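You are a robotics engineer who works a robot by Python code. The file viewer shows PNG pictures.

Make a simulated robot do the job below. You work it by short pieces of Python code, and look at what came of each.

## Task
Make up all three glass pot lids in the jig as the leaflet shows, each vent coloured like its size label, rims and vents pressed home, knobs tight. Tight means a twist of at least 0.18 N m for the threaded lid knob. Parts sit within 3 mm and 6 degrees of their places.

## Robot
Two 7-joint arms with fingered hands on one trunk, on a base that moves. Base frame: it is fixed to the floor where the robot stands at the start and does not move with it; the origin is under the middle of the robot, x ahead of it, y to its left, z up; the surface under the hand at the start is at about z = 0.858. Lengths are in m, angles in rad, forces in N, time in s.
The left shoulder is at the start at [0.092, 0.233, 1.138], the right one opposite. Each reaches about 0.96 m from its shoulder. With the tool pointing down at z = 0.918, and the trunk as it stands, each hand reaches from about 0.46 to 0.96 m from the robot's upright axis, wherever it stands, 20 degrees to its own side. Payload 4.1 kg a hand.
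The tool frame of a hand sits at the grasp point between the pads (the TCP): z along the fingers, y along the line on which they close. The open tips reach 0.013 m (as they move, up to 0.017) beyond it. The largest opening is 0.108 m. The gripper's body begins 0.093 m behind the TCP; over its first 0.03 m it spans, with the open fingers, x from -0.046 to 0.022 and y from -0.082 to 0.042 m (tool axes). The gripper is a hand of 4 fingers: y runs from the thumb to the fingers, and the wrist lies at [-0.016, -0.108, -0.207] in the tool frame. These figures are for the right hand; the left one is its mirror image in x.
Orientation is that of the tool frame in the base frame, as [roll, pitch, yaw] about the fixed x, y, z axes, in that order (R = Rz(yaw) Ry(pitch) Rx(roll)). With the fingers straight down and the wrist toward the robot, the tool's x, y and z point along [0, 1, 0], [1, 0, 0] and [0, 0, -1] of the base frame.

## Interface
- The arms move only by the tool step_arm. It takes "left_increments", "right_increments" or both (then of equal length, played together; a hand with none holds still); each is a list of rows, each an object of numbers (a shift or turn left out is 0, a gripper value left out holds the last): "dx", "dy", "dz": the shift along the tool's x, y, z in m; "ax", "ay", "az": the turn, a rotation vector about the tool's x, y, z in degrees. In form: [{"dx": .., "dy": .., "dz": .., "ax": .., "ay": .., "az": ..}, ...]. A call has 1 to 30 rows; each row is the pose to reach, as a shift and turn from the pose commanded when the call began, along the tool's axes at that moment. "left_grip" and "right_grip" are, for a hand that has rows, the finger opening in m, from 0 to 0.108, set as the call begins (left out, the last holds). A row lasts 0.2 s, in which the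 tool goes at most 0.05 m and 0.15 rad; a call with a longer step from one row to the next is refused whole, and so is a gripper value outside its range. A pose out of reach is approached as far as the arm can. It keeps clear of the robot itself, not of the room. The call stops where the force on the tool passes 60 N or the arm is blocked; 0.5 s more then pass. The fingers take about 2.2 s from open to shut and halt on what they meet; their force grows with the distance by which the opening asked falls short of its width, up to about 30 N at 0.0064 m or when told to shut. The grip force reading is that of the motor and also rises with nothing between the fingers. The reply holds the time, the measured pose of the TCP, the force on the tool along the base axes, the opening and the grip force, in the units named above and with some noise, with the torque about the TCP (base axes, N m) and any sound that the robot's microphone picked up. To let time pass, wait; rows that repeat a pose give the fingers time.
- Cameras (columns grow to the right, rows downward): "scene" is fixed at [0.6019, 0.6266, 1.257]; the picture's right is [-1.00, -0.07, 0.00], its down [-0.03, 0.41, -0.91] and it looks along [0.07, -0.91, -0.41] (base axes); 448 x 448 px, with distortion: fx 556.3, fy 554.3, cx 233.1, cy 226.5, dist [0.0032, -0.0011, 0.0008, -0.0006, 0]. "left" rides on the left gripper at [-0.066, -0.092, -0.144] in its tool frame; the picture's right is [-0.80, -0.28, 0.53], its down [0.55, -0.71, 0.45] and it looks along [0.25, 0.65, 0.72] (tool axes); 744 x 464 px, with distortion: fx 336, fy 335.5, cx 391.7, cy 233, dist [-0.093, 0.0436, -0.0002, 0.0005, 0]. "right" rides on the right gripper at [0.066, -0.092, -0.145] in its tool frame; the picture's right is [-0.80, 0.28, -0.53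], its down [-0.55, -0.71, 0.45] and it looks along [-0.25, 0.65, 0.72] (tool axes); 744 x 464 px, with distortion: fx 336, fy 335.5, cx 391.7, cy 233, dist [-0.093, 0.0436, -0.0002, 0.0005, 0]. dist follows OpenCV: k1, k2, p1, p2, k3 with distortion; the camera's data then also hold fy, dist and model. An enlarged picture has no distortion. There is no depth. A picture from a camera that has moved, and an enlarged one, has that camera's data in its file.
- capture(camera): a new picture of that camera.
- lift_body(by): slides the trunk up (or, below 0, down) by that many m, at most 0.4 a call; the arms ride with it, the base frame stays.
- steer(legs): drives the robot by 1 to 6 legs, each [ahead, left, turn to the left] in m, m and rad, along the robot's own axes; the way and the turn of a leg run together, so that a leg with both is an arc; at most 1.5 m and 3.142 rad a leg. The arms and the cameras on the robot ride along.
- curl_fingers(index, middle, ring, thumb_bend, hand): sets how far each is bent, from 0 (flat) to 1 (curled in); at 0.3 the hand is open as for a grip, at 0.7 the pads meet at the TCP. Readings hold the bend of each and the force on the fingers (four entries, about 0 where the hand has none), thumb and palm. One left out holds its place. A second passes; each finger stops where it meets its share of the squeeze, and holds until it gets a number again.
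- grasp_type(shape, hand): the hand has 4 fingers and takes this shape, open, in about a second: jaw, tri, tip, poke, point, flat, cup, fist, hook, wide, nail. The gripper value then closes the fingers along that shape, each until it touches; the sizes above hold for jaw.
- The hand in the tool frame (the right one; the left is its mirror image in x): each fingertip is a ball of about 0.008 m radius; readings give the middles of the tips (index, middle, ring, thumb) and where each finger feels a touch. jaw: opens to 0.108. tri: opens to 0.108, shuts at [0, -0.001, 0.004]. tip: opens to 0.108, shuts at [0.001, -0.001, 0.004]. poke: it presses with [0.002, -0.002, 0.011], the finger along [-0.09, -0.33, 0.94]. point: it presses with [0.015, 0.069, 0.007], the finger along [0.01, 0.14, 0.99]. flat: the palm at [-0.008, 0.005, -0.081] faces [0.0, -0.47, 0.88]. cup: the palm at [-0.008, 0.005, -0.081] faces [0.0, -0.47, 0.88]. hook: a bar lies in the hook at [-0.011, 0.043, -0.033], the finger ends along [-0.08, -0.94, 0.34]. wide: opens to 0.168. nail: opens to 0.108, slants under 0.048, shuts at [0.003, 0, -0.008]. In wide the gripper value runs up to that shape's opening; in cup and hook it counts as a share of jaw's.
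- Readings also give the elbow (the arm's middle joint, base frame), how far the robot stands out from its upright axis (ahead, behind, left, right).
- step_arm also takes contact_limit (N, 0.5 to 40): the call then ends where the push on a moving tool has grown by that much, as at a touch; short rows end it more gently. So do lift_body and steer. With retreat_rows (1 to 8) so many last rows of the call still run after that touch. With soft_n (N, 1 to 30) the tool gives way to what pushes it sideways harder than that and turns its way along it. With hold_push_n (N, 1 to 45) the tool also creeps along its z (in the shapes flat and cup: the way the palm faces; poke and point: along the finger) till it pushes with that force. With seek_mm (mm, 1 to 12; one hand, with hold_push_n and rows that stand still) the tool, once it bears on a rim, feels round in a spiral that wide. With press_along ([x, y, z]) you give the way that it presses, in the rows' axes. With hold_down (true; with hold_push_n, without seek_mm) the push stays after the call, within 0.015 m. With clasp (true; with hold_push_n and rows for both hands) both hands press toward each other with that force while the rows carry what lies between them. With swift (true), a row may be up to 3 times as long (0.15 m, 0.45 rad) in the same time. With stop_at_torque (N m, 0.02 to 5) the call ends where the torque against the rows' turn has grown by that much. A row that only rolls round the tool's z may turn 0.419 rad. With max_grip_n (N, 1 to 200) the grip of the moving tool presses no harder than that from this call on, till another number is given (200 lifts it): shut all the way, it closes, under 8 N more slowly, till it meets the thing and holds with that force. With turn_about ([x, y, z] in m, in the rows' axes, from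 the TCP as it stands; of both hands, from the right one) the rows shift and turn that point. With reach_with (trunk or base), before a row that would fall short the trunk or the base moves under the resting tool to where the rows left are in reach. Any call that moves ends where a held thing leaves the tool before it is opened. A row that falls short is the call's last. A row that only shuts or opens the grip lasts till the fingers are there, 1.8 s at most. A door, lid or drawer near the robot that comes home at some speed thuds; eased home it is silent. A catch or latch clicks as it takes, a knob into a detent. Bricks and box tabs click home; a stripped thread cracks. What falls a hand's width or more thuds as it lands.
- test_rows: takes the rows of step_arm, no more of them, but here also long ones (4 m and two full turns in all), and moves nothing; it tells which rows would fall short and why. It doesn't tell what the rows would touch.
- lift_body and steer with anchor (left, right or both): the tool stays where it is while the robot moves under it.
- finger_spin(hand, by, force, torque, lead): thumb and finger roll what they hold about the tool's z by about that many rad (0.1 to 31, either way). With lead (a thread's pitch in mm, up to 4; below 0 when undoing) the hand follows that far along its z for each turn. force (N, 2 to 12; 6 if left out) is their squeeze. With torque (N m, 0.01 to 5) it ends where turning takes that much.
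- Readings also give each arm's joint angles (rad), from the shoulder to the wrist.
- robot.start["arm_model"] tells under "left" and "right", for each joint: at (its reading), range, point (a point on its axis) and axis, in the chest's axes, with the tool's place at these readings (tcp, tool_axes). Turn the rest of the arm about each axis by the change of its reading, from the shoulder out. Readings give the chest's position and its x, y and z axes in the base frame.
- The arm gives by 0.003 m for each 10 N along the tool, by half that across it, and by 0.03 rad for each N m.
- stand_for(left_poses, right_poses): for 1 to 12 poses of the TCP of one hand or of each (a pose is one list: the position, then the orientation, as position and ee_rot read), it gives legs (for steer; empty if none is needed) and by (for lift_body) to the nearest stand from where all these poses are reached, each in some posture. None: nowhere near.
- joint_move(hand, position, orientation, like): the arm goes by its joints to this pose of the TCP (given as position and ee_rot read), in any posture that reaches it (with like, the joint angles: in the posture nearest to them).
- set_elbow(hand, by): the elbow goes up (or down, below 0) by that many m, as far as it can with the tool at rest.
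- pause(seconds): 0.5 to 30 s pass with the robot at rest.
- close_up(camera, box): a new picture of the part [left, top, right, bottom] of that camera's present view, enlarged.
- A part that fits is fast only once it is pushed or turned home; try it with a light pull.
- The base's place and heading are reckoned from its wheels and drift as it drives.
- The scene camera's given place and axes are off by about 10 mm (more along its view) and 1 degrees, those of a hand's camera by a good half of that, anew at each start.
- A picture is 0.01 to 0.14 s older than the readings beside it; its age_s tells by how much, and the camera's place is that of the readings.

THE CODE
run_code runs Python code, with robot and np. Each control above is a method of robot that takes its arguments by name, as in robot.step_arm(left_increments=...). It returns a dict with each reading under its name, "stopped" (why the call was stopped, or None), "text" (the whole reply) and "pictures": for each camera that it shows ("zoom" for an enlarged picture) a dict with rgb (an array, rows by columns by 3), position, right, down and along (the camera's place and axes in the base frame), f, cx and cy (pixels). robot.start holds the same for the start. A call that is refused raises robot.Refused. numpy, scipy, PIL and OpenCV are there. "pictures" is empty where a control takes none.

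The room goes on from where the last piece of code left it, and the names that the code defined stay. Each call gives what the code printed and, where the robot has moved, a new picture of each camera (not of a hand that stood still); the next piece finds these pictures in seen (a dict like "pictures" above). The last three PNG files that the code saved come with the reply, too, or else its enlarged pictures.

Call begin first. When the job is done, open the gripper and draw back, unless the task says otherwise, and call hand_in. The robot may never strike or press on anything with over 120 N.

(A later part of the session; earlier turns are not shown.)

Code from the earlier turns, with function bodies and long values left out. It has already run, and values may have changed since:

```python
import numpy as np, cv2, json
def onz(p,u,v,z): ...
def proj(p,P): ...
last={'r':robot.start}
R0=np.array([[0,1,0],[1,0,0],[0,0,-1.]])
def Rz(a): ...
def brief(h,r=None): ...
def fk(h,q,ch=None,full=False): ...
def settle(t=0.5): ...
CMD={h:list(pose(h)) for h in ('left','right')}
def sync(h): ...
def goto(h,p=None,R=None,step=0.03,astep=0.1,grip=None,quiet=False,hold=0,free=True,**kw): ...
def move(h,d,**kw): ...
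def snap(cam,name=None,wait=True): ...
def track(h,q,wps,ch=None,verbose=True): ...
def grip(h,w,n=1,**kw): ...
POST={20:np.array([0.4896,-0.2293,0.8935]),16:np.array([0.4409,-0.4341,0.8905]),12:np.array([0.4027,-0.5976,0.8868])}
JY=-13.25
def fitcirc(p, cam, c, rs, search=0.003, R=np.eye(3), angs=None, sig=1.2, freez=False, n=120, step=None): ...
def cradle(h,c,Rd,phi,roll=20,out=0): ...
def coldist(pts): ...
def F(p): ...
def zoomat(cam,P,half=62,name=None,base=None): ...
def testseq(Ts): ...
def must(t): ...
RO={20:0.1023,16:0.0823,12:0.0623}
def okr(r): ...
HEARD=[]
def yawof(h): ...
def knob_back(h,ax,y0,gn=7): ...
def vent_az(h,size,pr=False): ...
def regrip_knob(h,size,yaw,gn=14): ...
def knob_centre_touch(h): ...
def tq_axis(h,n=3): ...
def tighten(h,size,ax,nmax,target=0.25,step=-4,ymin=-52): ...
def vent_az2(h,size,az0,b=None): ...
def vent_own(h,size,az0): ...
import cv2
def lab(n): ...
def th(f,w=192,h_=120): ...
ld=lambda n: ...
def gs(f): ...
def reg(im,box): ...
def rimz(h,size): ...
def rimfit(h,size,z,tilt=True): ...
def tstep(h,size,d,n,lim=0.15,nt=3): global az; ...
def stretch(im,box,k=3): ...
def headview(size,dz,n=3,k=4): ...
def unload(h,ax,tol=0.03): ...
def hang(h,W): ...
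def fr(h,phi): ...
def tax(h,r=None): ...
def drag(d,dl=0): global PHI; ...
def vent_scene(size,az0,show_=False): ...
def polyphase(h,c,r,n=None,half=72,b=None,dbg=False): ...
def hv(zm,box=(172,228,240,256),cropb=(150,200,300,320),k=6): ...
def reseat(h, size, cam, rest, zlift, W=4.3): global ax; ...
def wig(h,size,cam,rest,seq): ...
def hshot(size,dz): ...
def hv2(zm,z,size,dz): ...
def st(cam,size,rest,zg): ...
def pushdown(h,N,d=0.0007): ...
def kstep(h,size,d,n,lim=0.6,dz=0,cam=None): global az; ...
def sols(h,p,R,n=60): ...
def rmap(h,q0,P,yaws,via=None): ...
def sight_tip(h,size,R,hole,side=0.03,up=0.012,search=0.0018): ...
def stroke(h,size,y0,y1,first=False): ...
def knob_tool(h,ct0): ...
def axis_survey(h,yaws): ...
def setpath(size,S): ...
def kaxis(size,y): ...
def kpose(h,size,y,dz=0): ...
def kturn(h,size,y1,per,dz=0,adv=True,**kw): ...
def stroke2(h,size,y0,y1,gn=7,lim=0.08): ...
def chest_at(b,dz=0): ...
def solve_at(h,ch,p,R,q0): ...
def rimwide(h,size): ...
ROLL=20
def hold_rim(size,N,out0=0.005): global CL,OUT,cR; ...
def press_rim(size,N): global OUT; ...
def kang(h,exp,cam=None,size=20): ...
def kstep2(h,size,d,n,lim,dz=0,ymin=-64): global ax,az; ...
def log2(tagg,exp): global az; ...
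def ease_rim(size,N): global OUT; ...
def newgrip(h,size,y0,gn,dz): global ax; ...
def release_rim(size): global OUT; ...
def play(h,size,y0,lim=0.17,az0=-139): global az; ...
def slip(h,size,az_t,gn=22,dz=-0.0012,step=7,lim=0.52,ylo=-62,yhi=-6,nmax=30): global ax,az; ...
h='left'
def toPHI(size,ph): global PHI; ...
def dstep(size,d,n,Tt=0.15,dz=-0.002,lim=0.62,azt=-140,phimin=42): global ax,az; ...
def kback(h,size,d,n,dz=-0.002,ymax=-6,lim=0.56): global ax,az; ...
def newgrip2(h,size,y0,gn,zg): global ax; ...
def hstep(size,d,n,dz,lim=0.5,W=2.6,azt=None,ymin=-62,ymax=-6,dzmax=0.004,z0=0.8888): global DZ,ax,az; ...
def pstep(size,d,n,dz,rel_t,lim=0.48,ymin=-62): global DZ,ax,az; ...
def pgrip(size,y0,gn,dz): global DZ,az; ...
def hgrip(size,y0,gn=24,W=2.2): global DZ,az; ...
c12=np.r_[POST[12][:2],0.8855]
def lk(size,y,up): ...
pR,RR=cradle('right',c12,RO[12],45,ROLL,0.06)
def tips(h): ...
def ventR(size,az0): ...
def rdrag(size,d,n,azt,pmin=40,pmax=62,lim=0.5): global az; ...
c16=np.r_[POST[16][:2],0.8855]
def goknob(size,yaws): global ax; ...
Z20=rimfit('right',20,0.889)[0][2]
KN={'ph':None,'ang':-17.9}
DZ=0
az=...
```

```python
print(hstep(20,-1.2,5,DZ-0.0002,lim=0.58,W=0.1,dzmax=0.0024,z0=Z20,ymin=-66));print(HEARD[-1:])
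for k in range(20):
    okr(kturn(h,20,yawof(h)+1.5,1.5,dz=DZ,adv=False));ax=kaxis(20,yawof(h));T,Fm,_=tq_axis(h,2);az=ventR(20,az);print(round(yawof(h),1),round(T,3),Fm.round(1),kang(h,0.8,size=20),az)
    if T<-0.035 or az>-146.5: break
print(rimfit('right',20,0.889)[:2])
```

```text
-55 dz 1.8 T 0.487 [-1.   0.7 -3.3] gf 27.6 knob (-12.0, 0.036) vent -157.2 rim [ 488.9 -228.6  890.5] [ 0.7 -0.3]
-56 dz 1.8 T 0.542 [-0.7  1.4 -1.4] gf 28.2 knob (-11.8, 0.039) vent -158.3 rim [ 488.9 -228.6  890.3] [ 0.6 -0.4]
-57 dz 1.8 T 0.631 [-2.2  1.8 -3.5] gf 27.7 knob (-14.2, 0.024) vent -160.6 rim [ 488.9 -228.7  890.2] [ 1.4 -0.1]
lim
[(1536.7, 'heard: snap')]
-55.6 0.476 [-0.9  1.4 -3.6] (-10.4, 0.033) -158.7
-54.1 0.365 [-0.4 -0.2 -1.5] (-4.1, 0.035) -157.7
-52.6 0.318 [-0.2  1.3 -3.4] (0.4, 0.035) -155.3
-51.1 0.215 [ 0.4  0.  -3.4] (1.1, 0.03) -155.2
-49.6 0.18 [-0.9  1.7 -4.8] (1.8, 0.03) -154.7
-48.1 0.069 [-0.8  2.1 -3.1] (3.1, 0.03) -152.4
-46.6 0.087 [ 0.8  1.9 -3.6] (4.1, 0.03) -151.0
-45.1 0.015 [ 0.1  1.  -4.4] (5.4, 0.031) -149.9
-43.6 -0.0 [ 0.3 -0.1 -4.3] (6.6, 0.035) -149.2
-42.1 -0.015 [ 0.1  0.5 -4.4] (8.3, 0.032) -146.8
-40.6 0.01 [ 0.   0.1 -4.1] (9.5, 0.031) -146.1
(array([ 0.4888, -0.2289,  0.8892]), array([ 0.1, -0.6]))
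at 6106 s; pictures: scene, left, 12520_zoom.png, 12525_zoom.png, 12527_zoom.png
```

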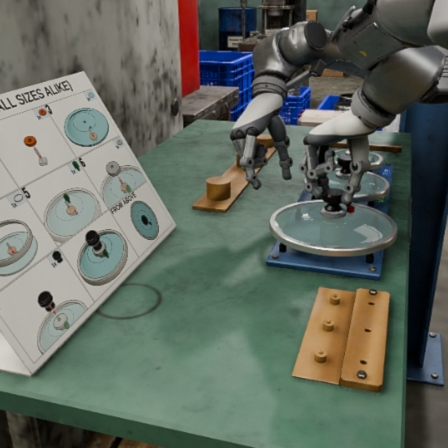

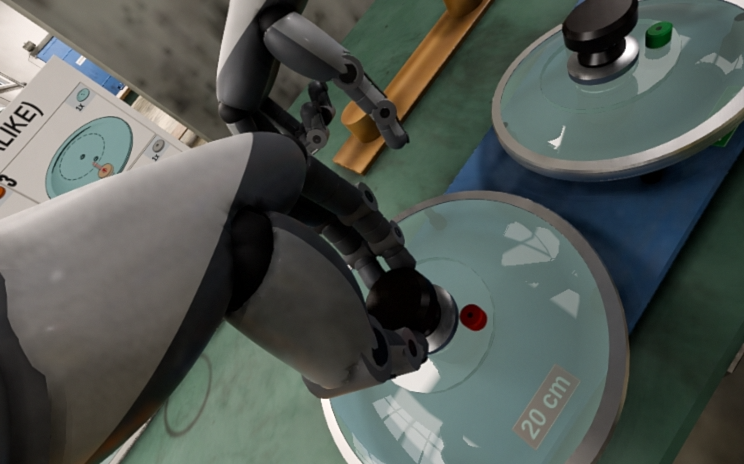

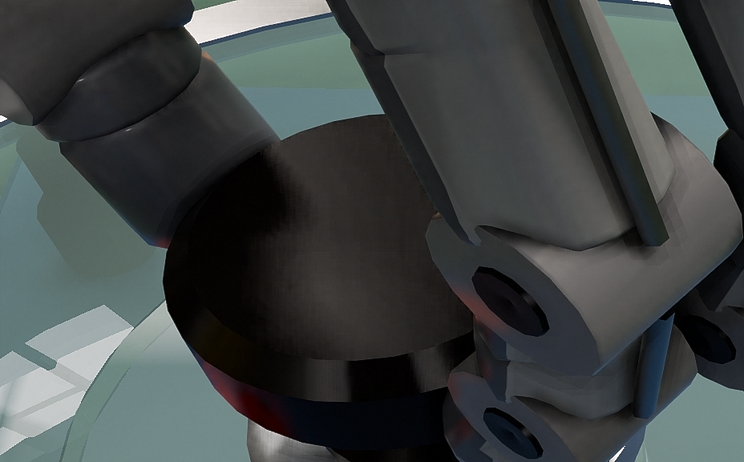

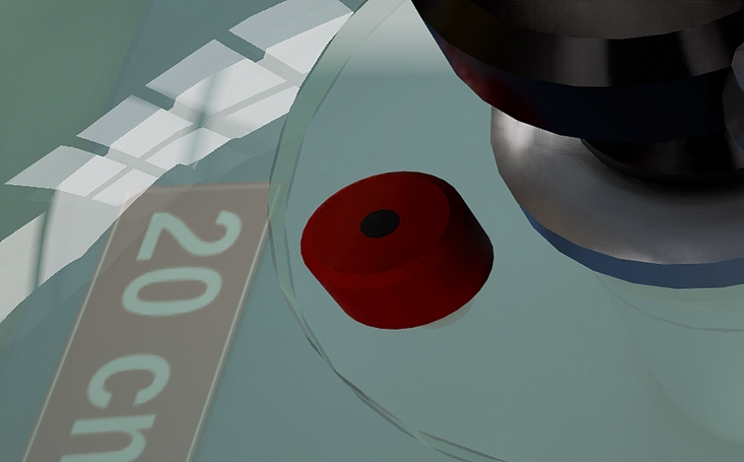

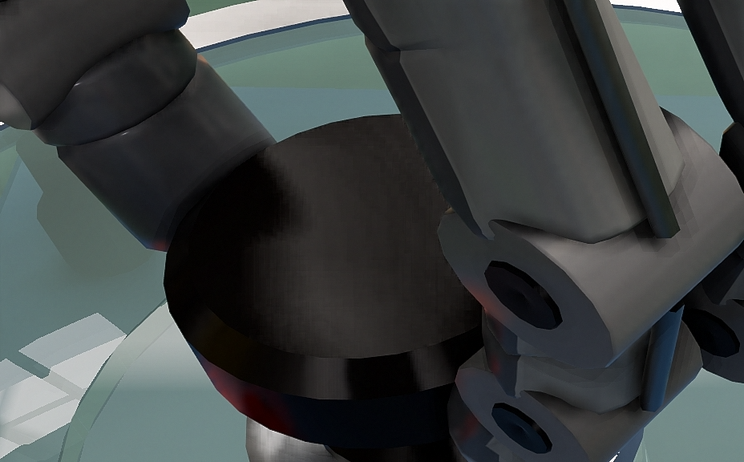

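```python
okr(kturn(h,20,yawof(h)+1.5,1.5,dz=DZ,adv=False));print(tq_axis(h,2)[:2],ventR(20,az))
for dz_ in (0.0008,0.0,-0.0008,-0.0015):
    okr(goto(h,*kpose(h,20,yawof(h),dz_),step=0.0007,quiet=True,free=False));T,Fm,_=tq_axis(h,1);print(dz_,round(T,3),Fm.round(1))
    if Fm[2]>0.5: break
print(rimfit('right',20,0.889)[:2])
grip(h,0.052,n=2);grip(h,0.052,n=1);settle()
az=ventR(20,az);print(az,rimfit('right',20,0.889)[:2])
okr(move('left',[0,0,0.08],step=0.012,quiet=True,free=False));settle();sync('left')
settle(2.0);print(ventR(20,az),rimfit('right',20,0.889)[:2],rimfit('left',20,0.891)[:2],HEARD[-1:])
```

```text
(np.float64(0.02031094579420112), array([ 0.58 , -0.27 , -4.275])) -145.0
0.0008 0.001 [ 0.3  1.1 -3.4]
0.0 0.001 [-0.7  1.5 -0.6]
-0.0008 -0.05 [-0.4  1.5 -0.4]
-0.0015 -0.04 [ 1.   0.5 -0.2]
(array([ 0.4887, -0.2287,  0.8884]), array([-0. , -0.2]))
-146.0 (array([ 0.4887, -0.2288,  0.8884]), array([-0. , -0.2]))
-145.9 (array([ 0.4887, -0.2287,  0.8884]), array([-0. , -0.3])) (array([ 0.4874, -0.2301,  0.889 ]), array([-0.5, -0.4])) [(1536.7, 'heard: snap')]
at 6122 s; pictures: scene, left, 12535_zoom.png, 12550_zoom.png, 12557_zoom.png
```

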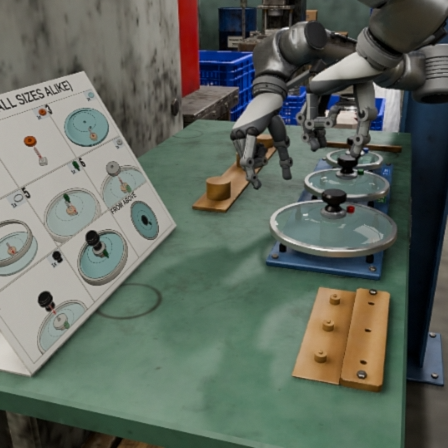

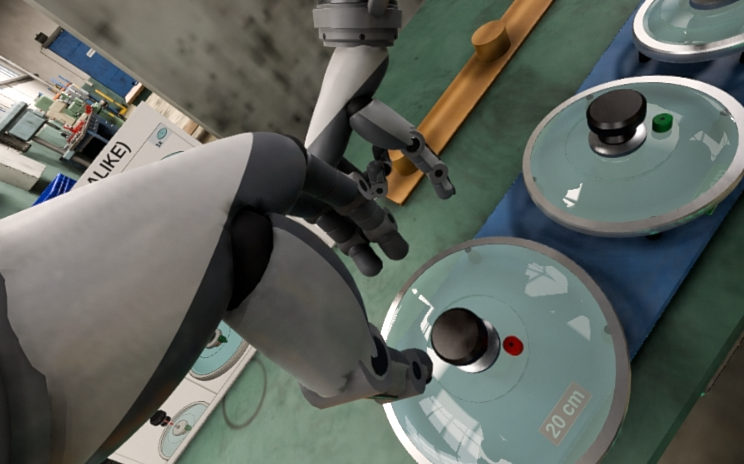

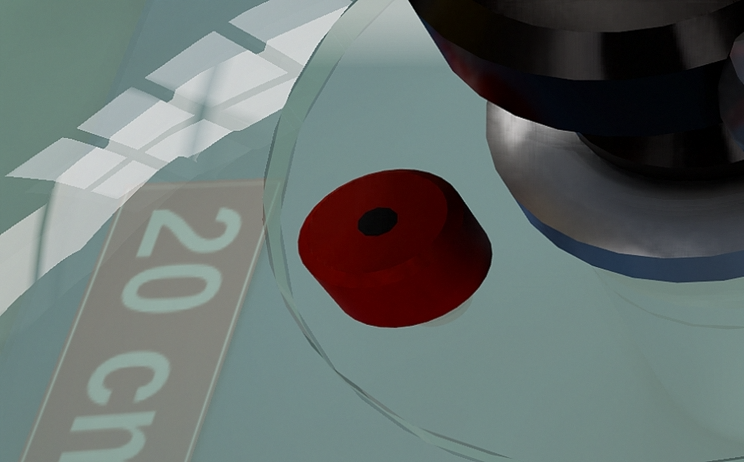

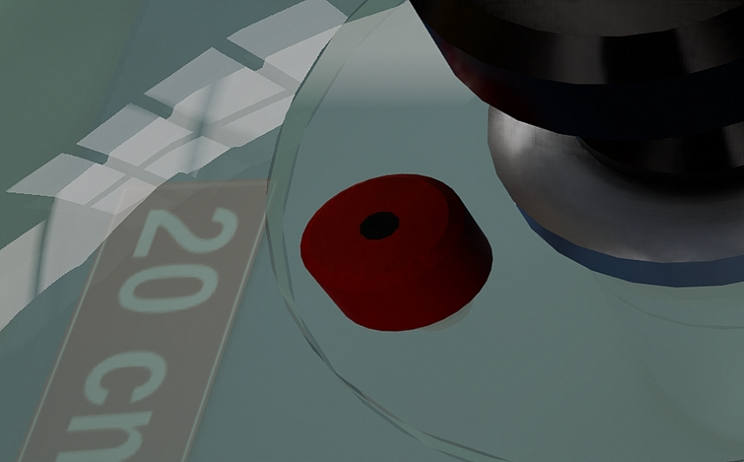

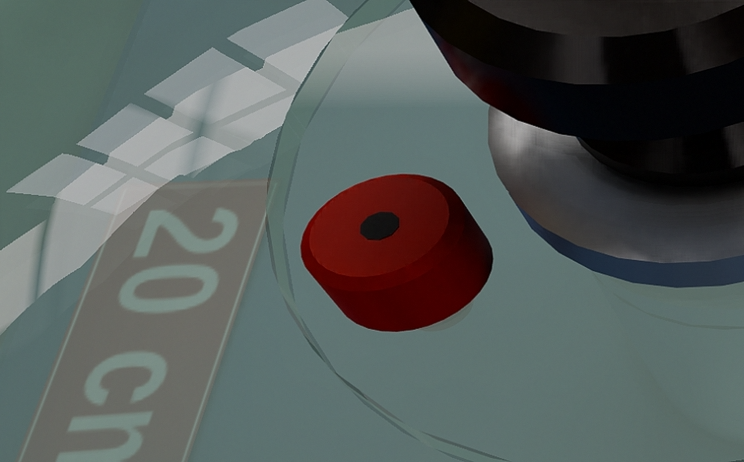

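```python
must(testseq([{'left':(CMD['left'][0]+[0,0,0.06],CMD['left'][1])},{'left':(np.array([0.42,-0.08,1.10]),Rz(-30)@R0)}]))
okr(move('left',[0,0,0.06],step=0.02,quiet=True));okr(goto('left',[0.42,-0.08,1.10],Rz(-30)@R0,step=0.025,quiet=True));brief('left')
settle(20)
FIN={};ims=[]
def look(size,az0):
    rf=rimfit('right',size,0.889);v=vent_own('right',size,az0);c=np.r_[rf[0][:2],POST[size][2]+0.0465]
    ph=polyphase('right',c,0.017,32);z=zoomat('right',POST[size]+[0,0,0.02],95);ims.append(z['rgb']);FIN[size]=(rf[0],rf[1],v,ph);print(size,rf[0],rf[1],'vent',v,'knob phase',ph,'post',POST[size].round(4))
look(20,-146)
okr(move('right',[0,0,0.06],step=0.015,quiet=True))
p_,R_=cradle('right',c16,RO[16],55,ROLL,0.03);okr(goto('right',p_+[0,0,0.105],R_,step=0.02,quiet=True));okr(goto('right',p_+[0,0,0.05],R_,step=0.01,quiet=True));settle();look(16,-142)
okr(move('right',[0,0,0.055],step=0.015,quiet=True))
okr(goto('right',pR+[0,0,0.105],RR,step=0.02,quiet=True));okr(goto('right',pR+[0,0,0.05],RR,step=0.01,quiet=True));settle();look(12,-135)
from PIL import Image
for s_,im in zip((20,16,12),ims): Image.fromarray(im).save(f'final_{s_}.png')
print(HEARD)
```

```text
(4, 'every row is in reach')
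left t 6125.4 pos [0.4213, -0.08, 1.0994] rpy [179.5   0.1  59.9] F [0.2, 0.2, -0.4] T [-0.02, 0.02, -0.02] w 0.0529 gf 0.0 ff [0.0, 0.0, 0.0, 0.1, 0.0, 0.1] stop None
20 [ 0.4887 -0.2287  0.8883] [-0.1 -0.3] vent (np.float64(-145.9), np.float64(30.9), np.float64(1.13)) knob phase (1.3, 0.032) post [ 0.4879 -0.2285  0.895 ]
16 [ 0.4413 -0.4324  0.889 ] [-0.  -0.3] vent (np.float64(-142.3), np.float64(30.9), np.float64(0.92)) knob phase (1.2, 0.033) post [ 0.4399 -0.4336  0.8911]
12 [ 0.4028 -0.5986  0.889 ] [-0.3 -0.1] vent (np.float64(-134.7), np.float64(30.8), np.float64(1.17)) knob phase (5.1, 0.029) post [ 0.4013 -0.5988  0.887 ]
[(1447.7, 'heard: snap'), (1536.7, 'heard: snap')]
at 6158 s; pictures: scene, right, left, final_20.png, final_16.png, final_12.png
```

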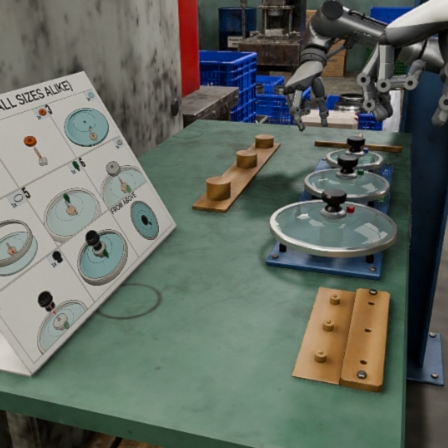

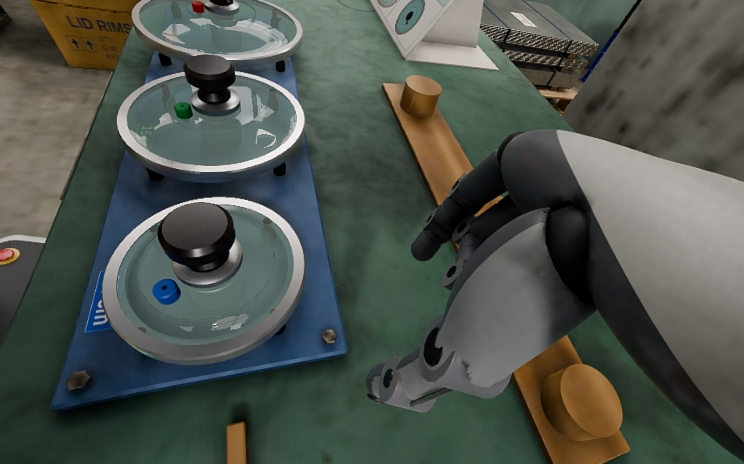

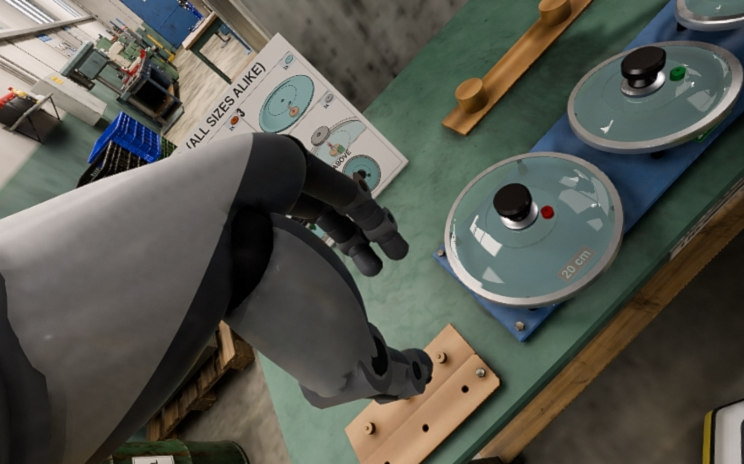

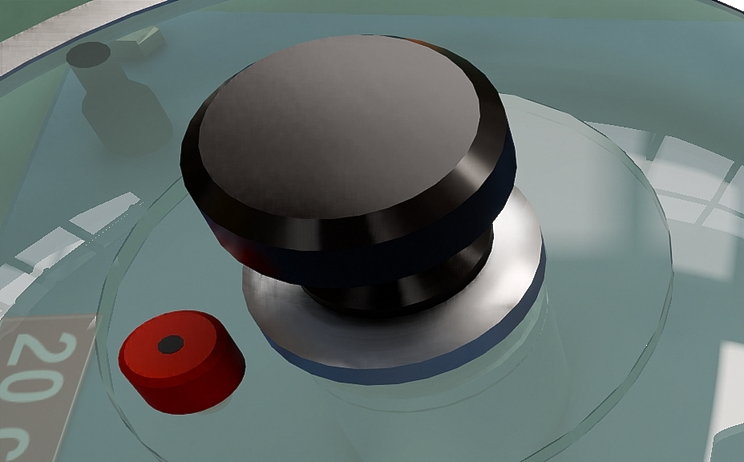

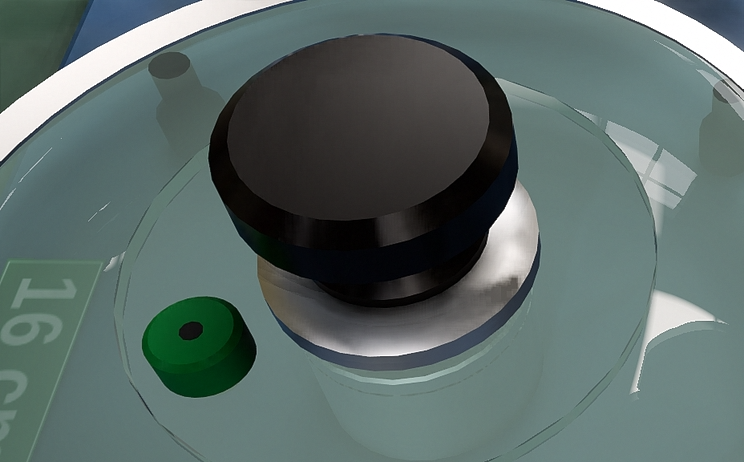

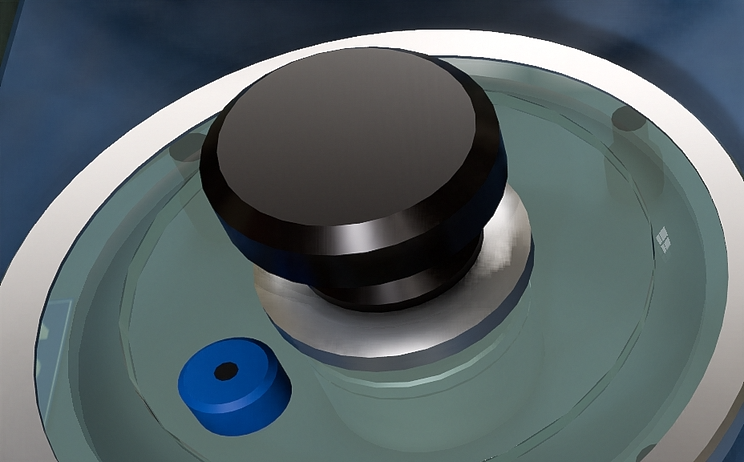

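```python
def escore(z,cam,c,r,angs):
    img=cv2.GaussianBlur(np.sqrt(z['rgb'].astype(np.float32)),(0,0),1.0);gx=cv2.Sobel(img,cv2.CV_32F,1,0)/8;gy=cv2.Sobel(img,cv2.CV_32F,0,1)/8
    def f(c,r):
        a=np.radians(angs);P=c+np.c_[r*np.cos(a),r*np.sin(a),0*a];Tn=np.c_[-np.sin(a),np.cos(a),0*a]
        uv=proj(cam,P).astype(np.float32);t=proj(cam,P+Tn*1e-4)-uv;t/=np.linalg.norm(t,axis=1)[:,None];N=np.c_[t[:,1],-t[:,0]]
        a_=cv2.remap(gx,uv[:,:1],uv[:,1:],cv2.INTER_LINEAR)[:,0];b_=cv2.remap(gy,uv[:,:1],uv[:,1:],cv2.INTER_LINEAR)[:,0]
        return np.sqrt(np.linalg.norm(a_*N[:,:1]+b_*N[:,1:],axis=1)+1e-4).mean()
    return f
def view(size,azv):
    b=snap('right');z=zoomat('right',POST[size]+[0,0,0.02]+Rz(JY+azv)@[0.012,0,0],85,base=b);cam=F(z);c0=FIN[size][0]
    zt=POST[size][2]+0.0168;v,sc=fitcirc(z,cam,np.r_[c0[:2],zt]+Rz(JY+azv)@[0.031,0,0],[(0.0015,0),(0.0055,0)],0.004,n=40)
    k,sk=fitcirc(z,cam,np.r_[c0[:2],POST[size][2]+0.0465],[(0.017,0)],0.004)
    return dict(z=z,cam=cam,v=v,k=k,sc=(sc,sk))
def tri2(Vs,key):
    A=np.zeros((3,3));B=np.zeros(3)
    for V in Vs:
        o=np.array(V['cam']['position']);d=V[key]-o;d/=np.linalg.norm(d);M=np.eye(3)-np.outer(d,d);A+=M;B+=M@o
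    return np.linalg.solve(A,B)
def lowedge(V,key,zc,rr,hh):
    cam=V['cam'];c=onz(cam,*proj(cam,V[key]),zc);o=np.array(cam['position'])-c;a0=np.degrees(np.arctan2(o[1],o[0]))
    f=escore(V['z'],cam,c,0,np.arange(a0-80,a0+80.1,4));G=np.array([[f(c-[0,0,h_],r_) for r_ in rr] for h_ in hh])
    best=G.max(1);pk=[i for i in range(1,len(hh)-1) if best[i]==best[max(0,i-5):i+6].max()];pk=sorted(pk,key=lambda i:-best[i])[:3]
    return c,[(round(hh[i]*1000,1),round(rr[G[i].argmax()]*1000,2),round(float(best[i]),2)) for i in pk]
def ventcheck(size,Vs):
    v=tri2(Vs,'v');k=tri2(Vs,'k');print(size,'vent top',v.round(4),'knob top',k.round(4),'dz',round((k[2]-v[2])*1000,2),'r',round(np.linalg.norm((k-v)[:2])*1000,2),[np.round(V['sc'],2) for V in Vs])
    for V in Vs:
        print('   vent edges (depth,r,score)',lowedge(V,'v',v[2],np.arange(0.0060,0.0072,0.0001),np.arange(0.0003,0.011,0.0001))[1],'washer edges below knob top',lowedge(V,'k',k[2],np.arange(0.019,0.0235,0.0002),np.arange(0.022,0.042,0.0001))[1])
VA=view(12,-135)
p2,R2=cradle('right',c12,RO[12],0,ROLL,0.06);must(testseq([{'right':(CMD['right'][0]+[0,0,0.04],CMD['right'][1])},{'right':(p2+[0,0,0.09],R2)}]))
qR=np.array(last['r']['right_joint angles']);o=track('right',qR,[(p2+[0,0,0.09],R2)],verbose=False);print(coldist(fk('right',o[0][0],None,True)[2]))
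```

```text
(4, 'every row is in reach')
0.14579550818779657
at 6159 s; pictures: scene, 12602_zoom.png
```

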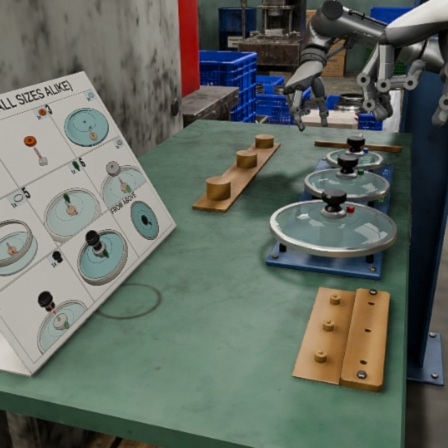

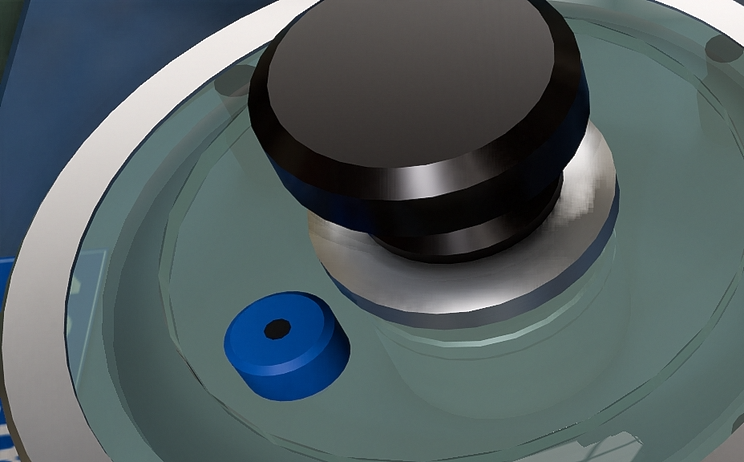

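```python
def second(size,azv,VA):
    p0=CMD['right'][0].copy();u=np.r_[POST[size][:2]-np.array(VA['cam']['position'])[:2],0];u/=np.linalg.norm(u)
    must(testseq([{'right':(p0+[0,0,0.07],CMD['right'][1])},{'right':(p0+[0,0,0.07]+u*0.07,CMD['right'][1])}]))
    okr(move('right',[0,0,0.07],step=0.02,quiet=True));okr(move('right',u*0.07,step=0.02,quiet=True));settle()
    VB=view(size,azv);ventcheck(size,[VA,VB]);return VB
VB=second(12,-135,VA)
```

```text
(2, 'every row is in reach')
12 vent top [ 0.3767 -0.6153  0.9043] knob top [ 0.4013 -0.598   0.932 ] dz 27.69 r 30.06 [array([1.21, 0.9 ]), array([1.19, 0.58])]
   vent edges (depth,r,score) [(np.float64(9.2), np.float64(6.4), 1.73), (np.float64(0.9), np.float64(6.6), 1.2), (np.float64(3.5), np.float64(6.6), 0.57)] washer edges below knob top [(np.float64(32.2), np.float64(21.0), 1.24), (np.float64(37.6), np.float64(20.8), 1.0), (np.float64(41.9), np.float64(20.6), 0.6)]
   vent edges (depth,r,score) [(np.float64(9.2), np.float64(6.4), 1.67), (np.float64(0.9), np.float64(6.5), 1.1)] washer edges below knob top [(np.float64(40.5), np.float64(19.0), 0.7), (np.float64(26.4), np.float64(23.4), 0.66), (np.float64(25.4), np.float64(23.4), 0.66)]
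at 6163 s; pictures: scene, right, 12611_zoom.png
```

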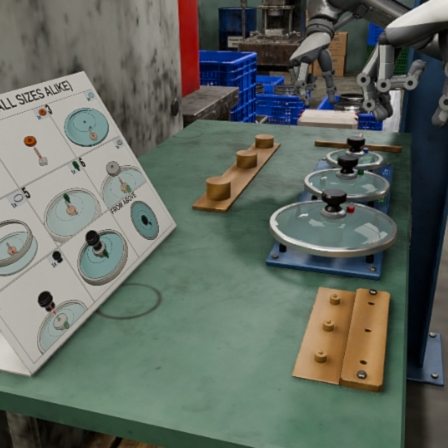

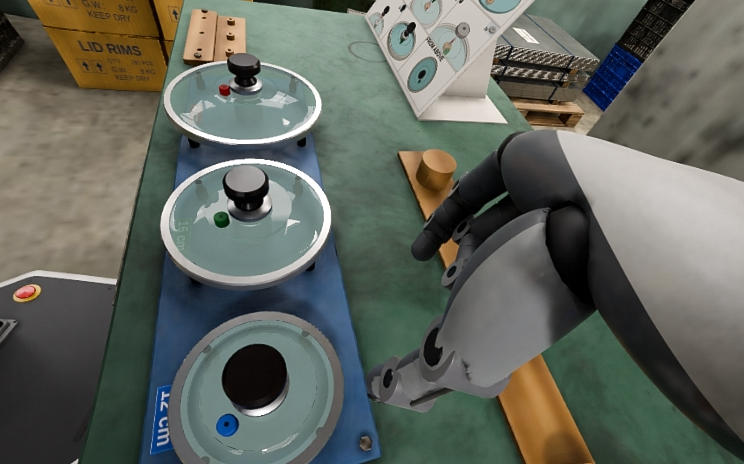

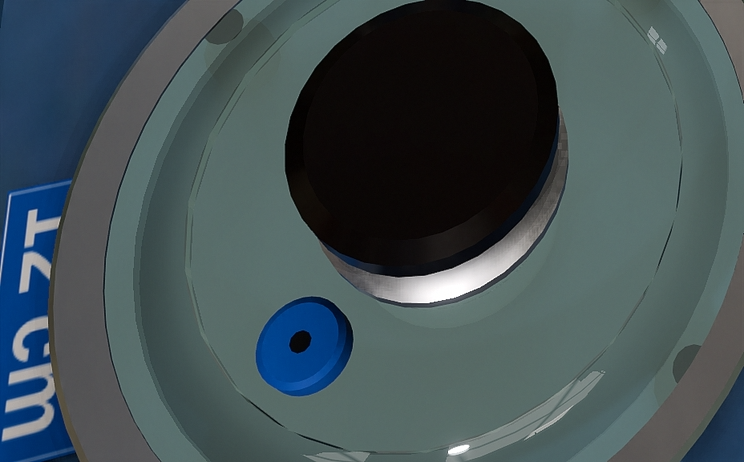

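```python
pr=np.array([0.46,-0.62,1.13]);pl=np.array([0.38,-0.04,1.14])
must(testseq([{'right':(CMD['right'][0]+[0,0,0.08],CMD['right'][1]),'left':(pl,CMD['left'][1])},{'right':(pr,CMD['right'][1]),'left':(pl,CMD['left'][1])}]))
qR=np.array(last['r']['right_joint angles']);o=track('right',qR,[(CMD['right'][0]+[0,0,0.08],CMD['right'][1]),(pr,CMD['right'][1])],verbose=False);cd=[coldist(fk('right',x[0],None,True)[2]) for x in o];print(cd);assert min(cd)>0.15
okr(move('right',[0,0,0.08],step=0.02,quiet=True));okr(goto('right',pr,step=0.02,quiet=True));okr(goto('left',pl,step=0.02,quiet=True))
grip('right',0.1,n=4);grip('left',0.1,n=4);settle(3.0);brief('left');brief('right')
print([ (s_,rimfit('right',s_,0.889)[:2]) for s_ in (20,16)], HEARD[-1:])
z=zoomat('scene',POST[16]+[0,0,0.0],90)
```

```text
(3, 'every row is in reach')
[np.float64(0.2534760454872668), np.float64(0.2389049570300943)]
left t 6172.8 pos [0.3793, -0.04, 1.1406] rpy [179.8   0.1  60. ] F [0.06, -0.03, 0.09] T [0.01, 0.06, -0.01] w 0.1008 gf 0.0 ff [0.1, 0.0, 0.1, 0.0, 0.1, 0.1] stop None
right t 6172.8 pos [0.4592, -0.619, 1.1284] rpy [-179.5  -19.9  133.6] F [-0.08, 0.01, -0.05] T [-0.03, 0.0, -0.01] w 0.0975 gf 0.0 ff [0.1, 0.1, 0.0, 0.1, 0.0, 0.0] stop None
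[(20, (array([ 0.4887, -0.226 ,  0.887 ]), array([-0.4, -0.5]))), (16, (array([ 0.441 , -0.432 ,  0.8879]), array([-0.3, -0.6])))] [(1536.7, 'heard: snap')]
at 6174 s; pictures: scene, right, left, 12625_zoom.png
```

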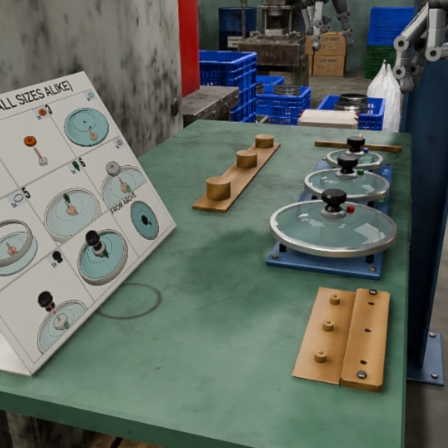

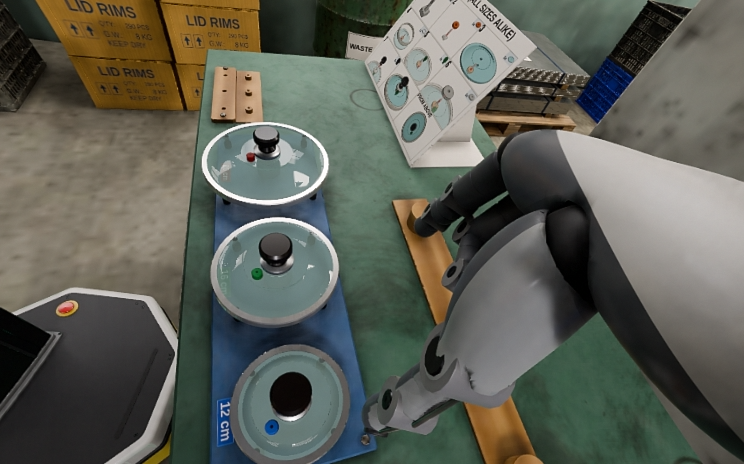

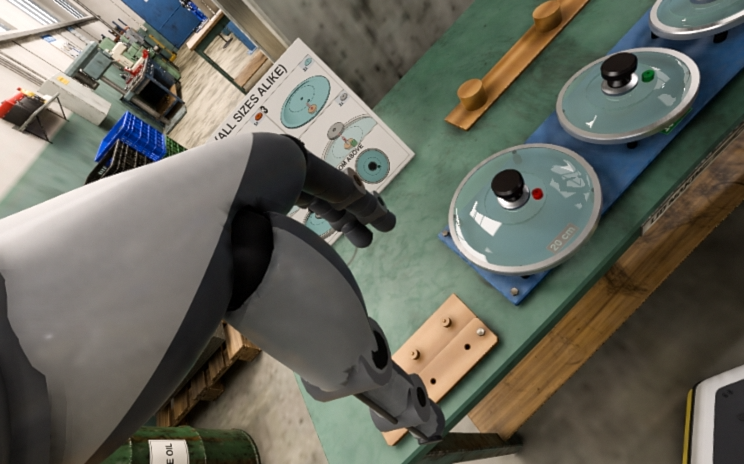

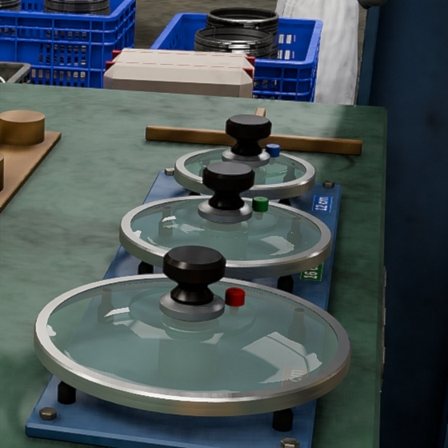

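Request:
hand_in()

```text
Handed in.
```

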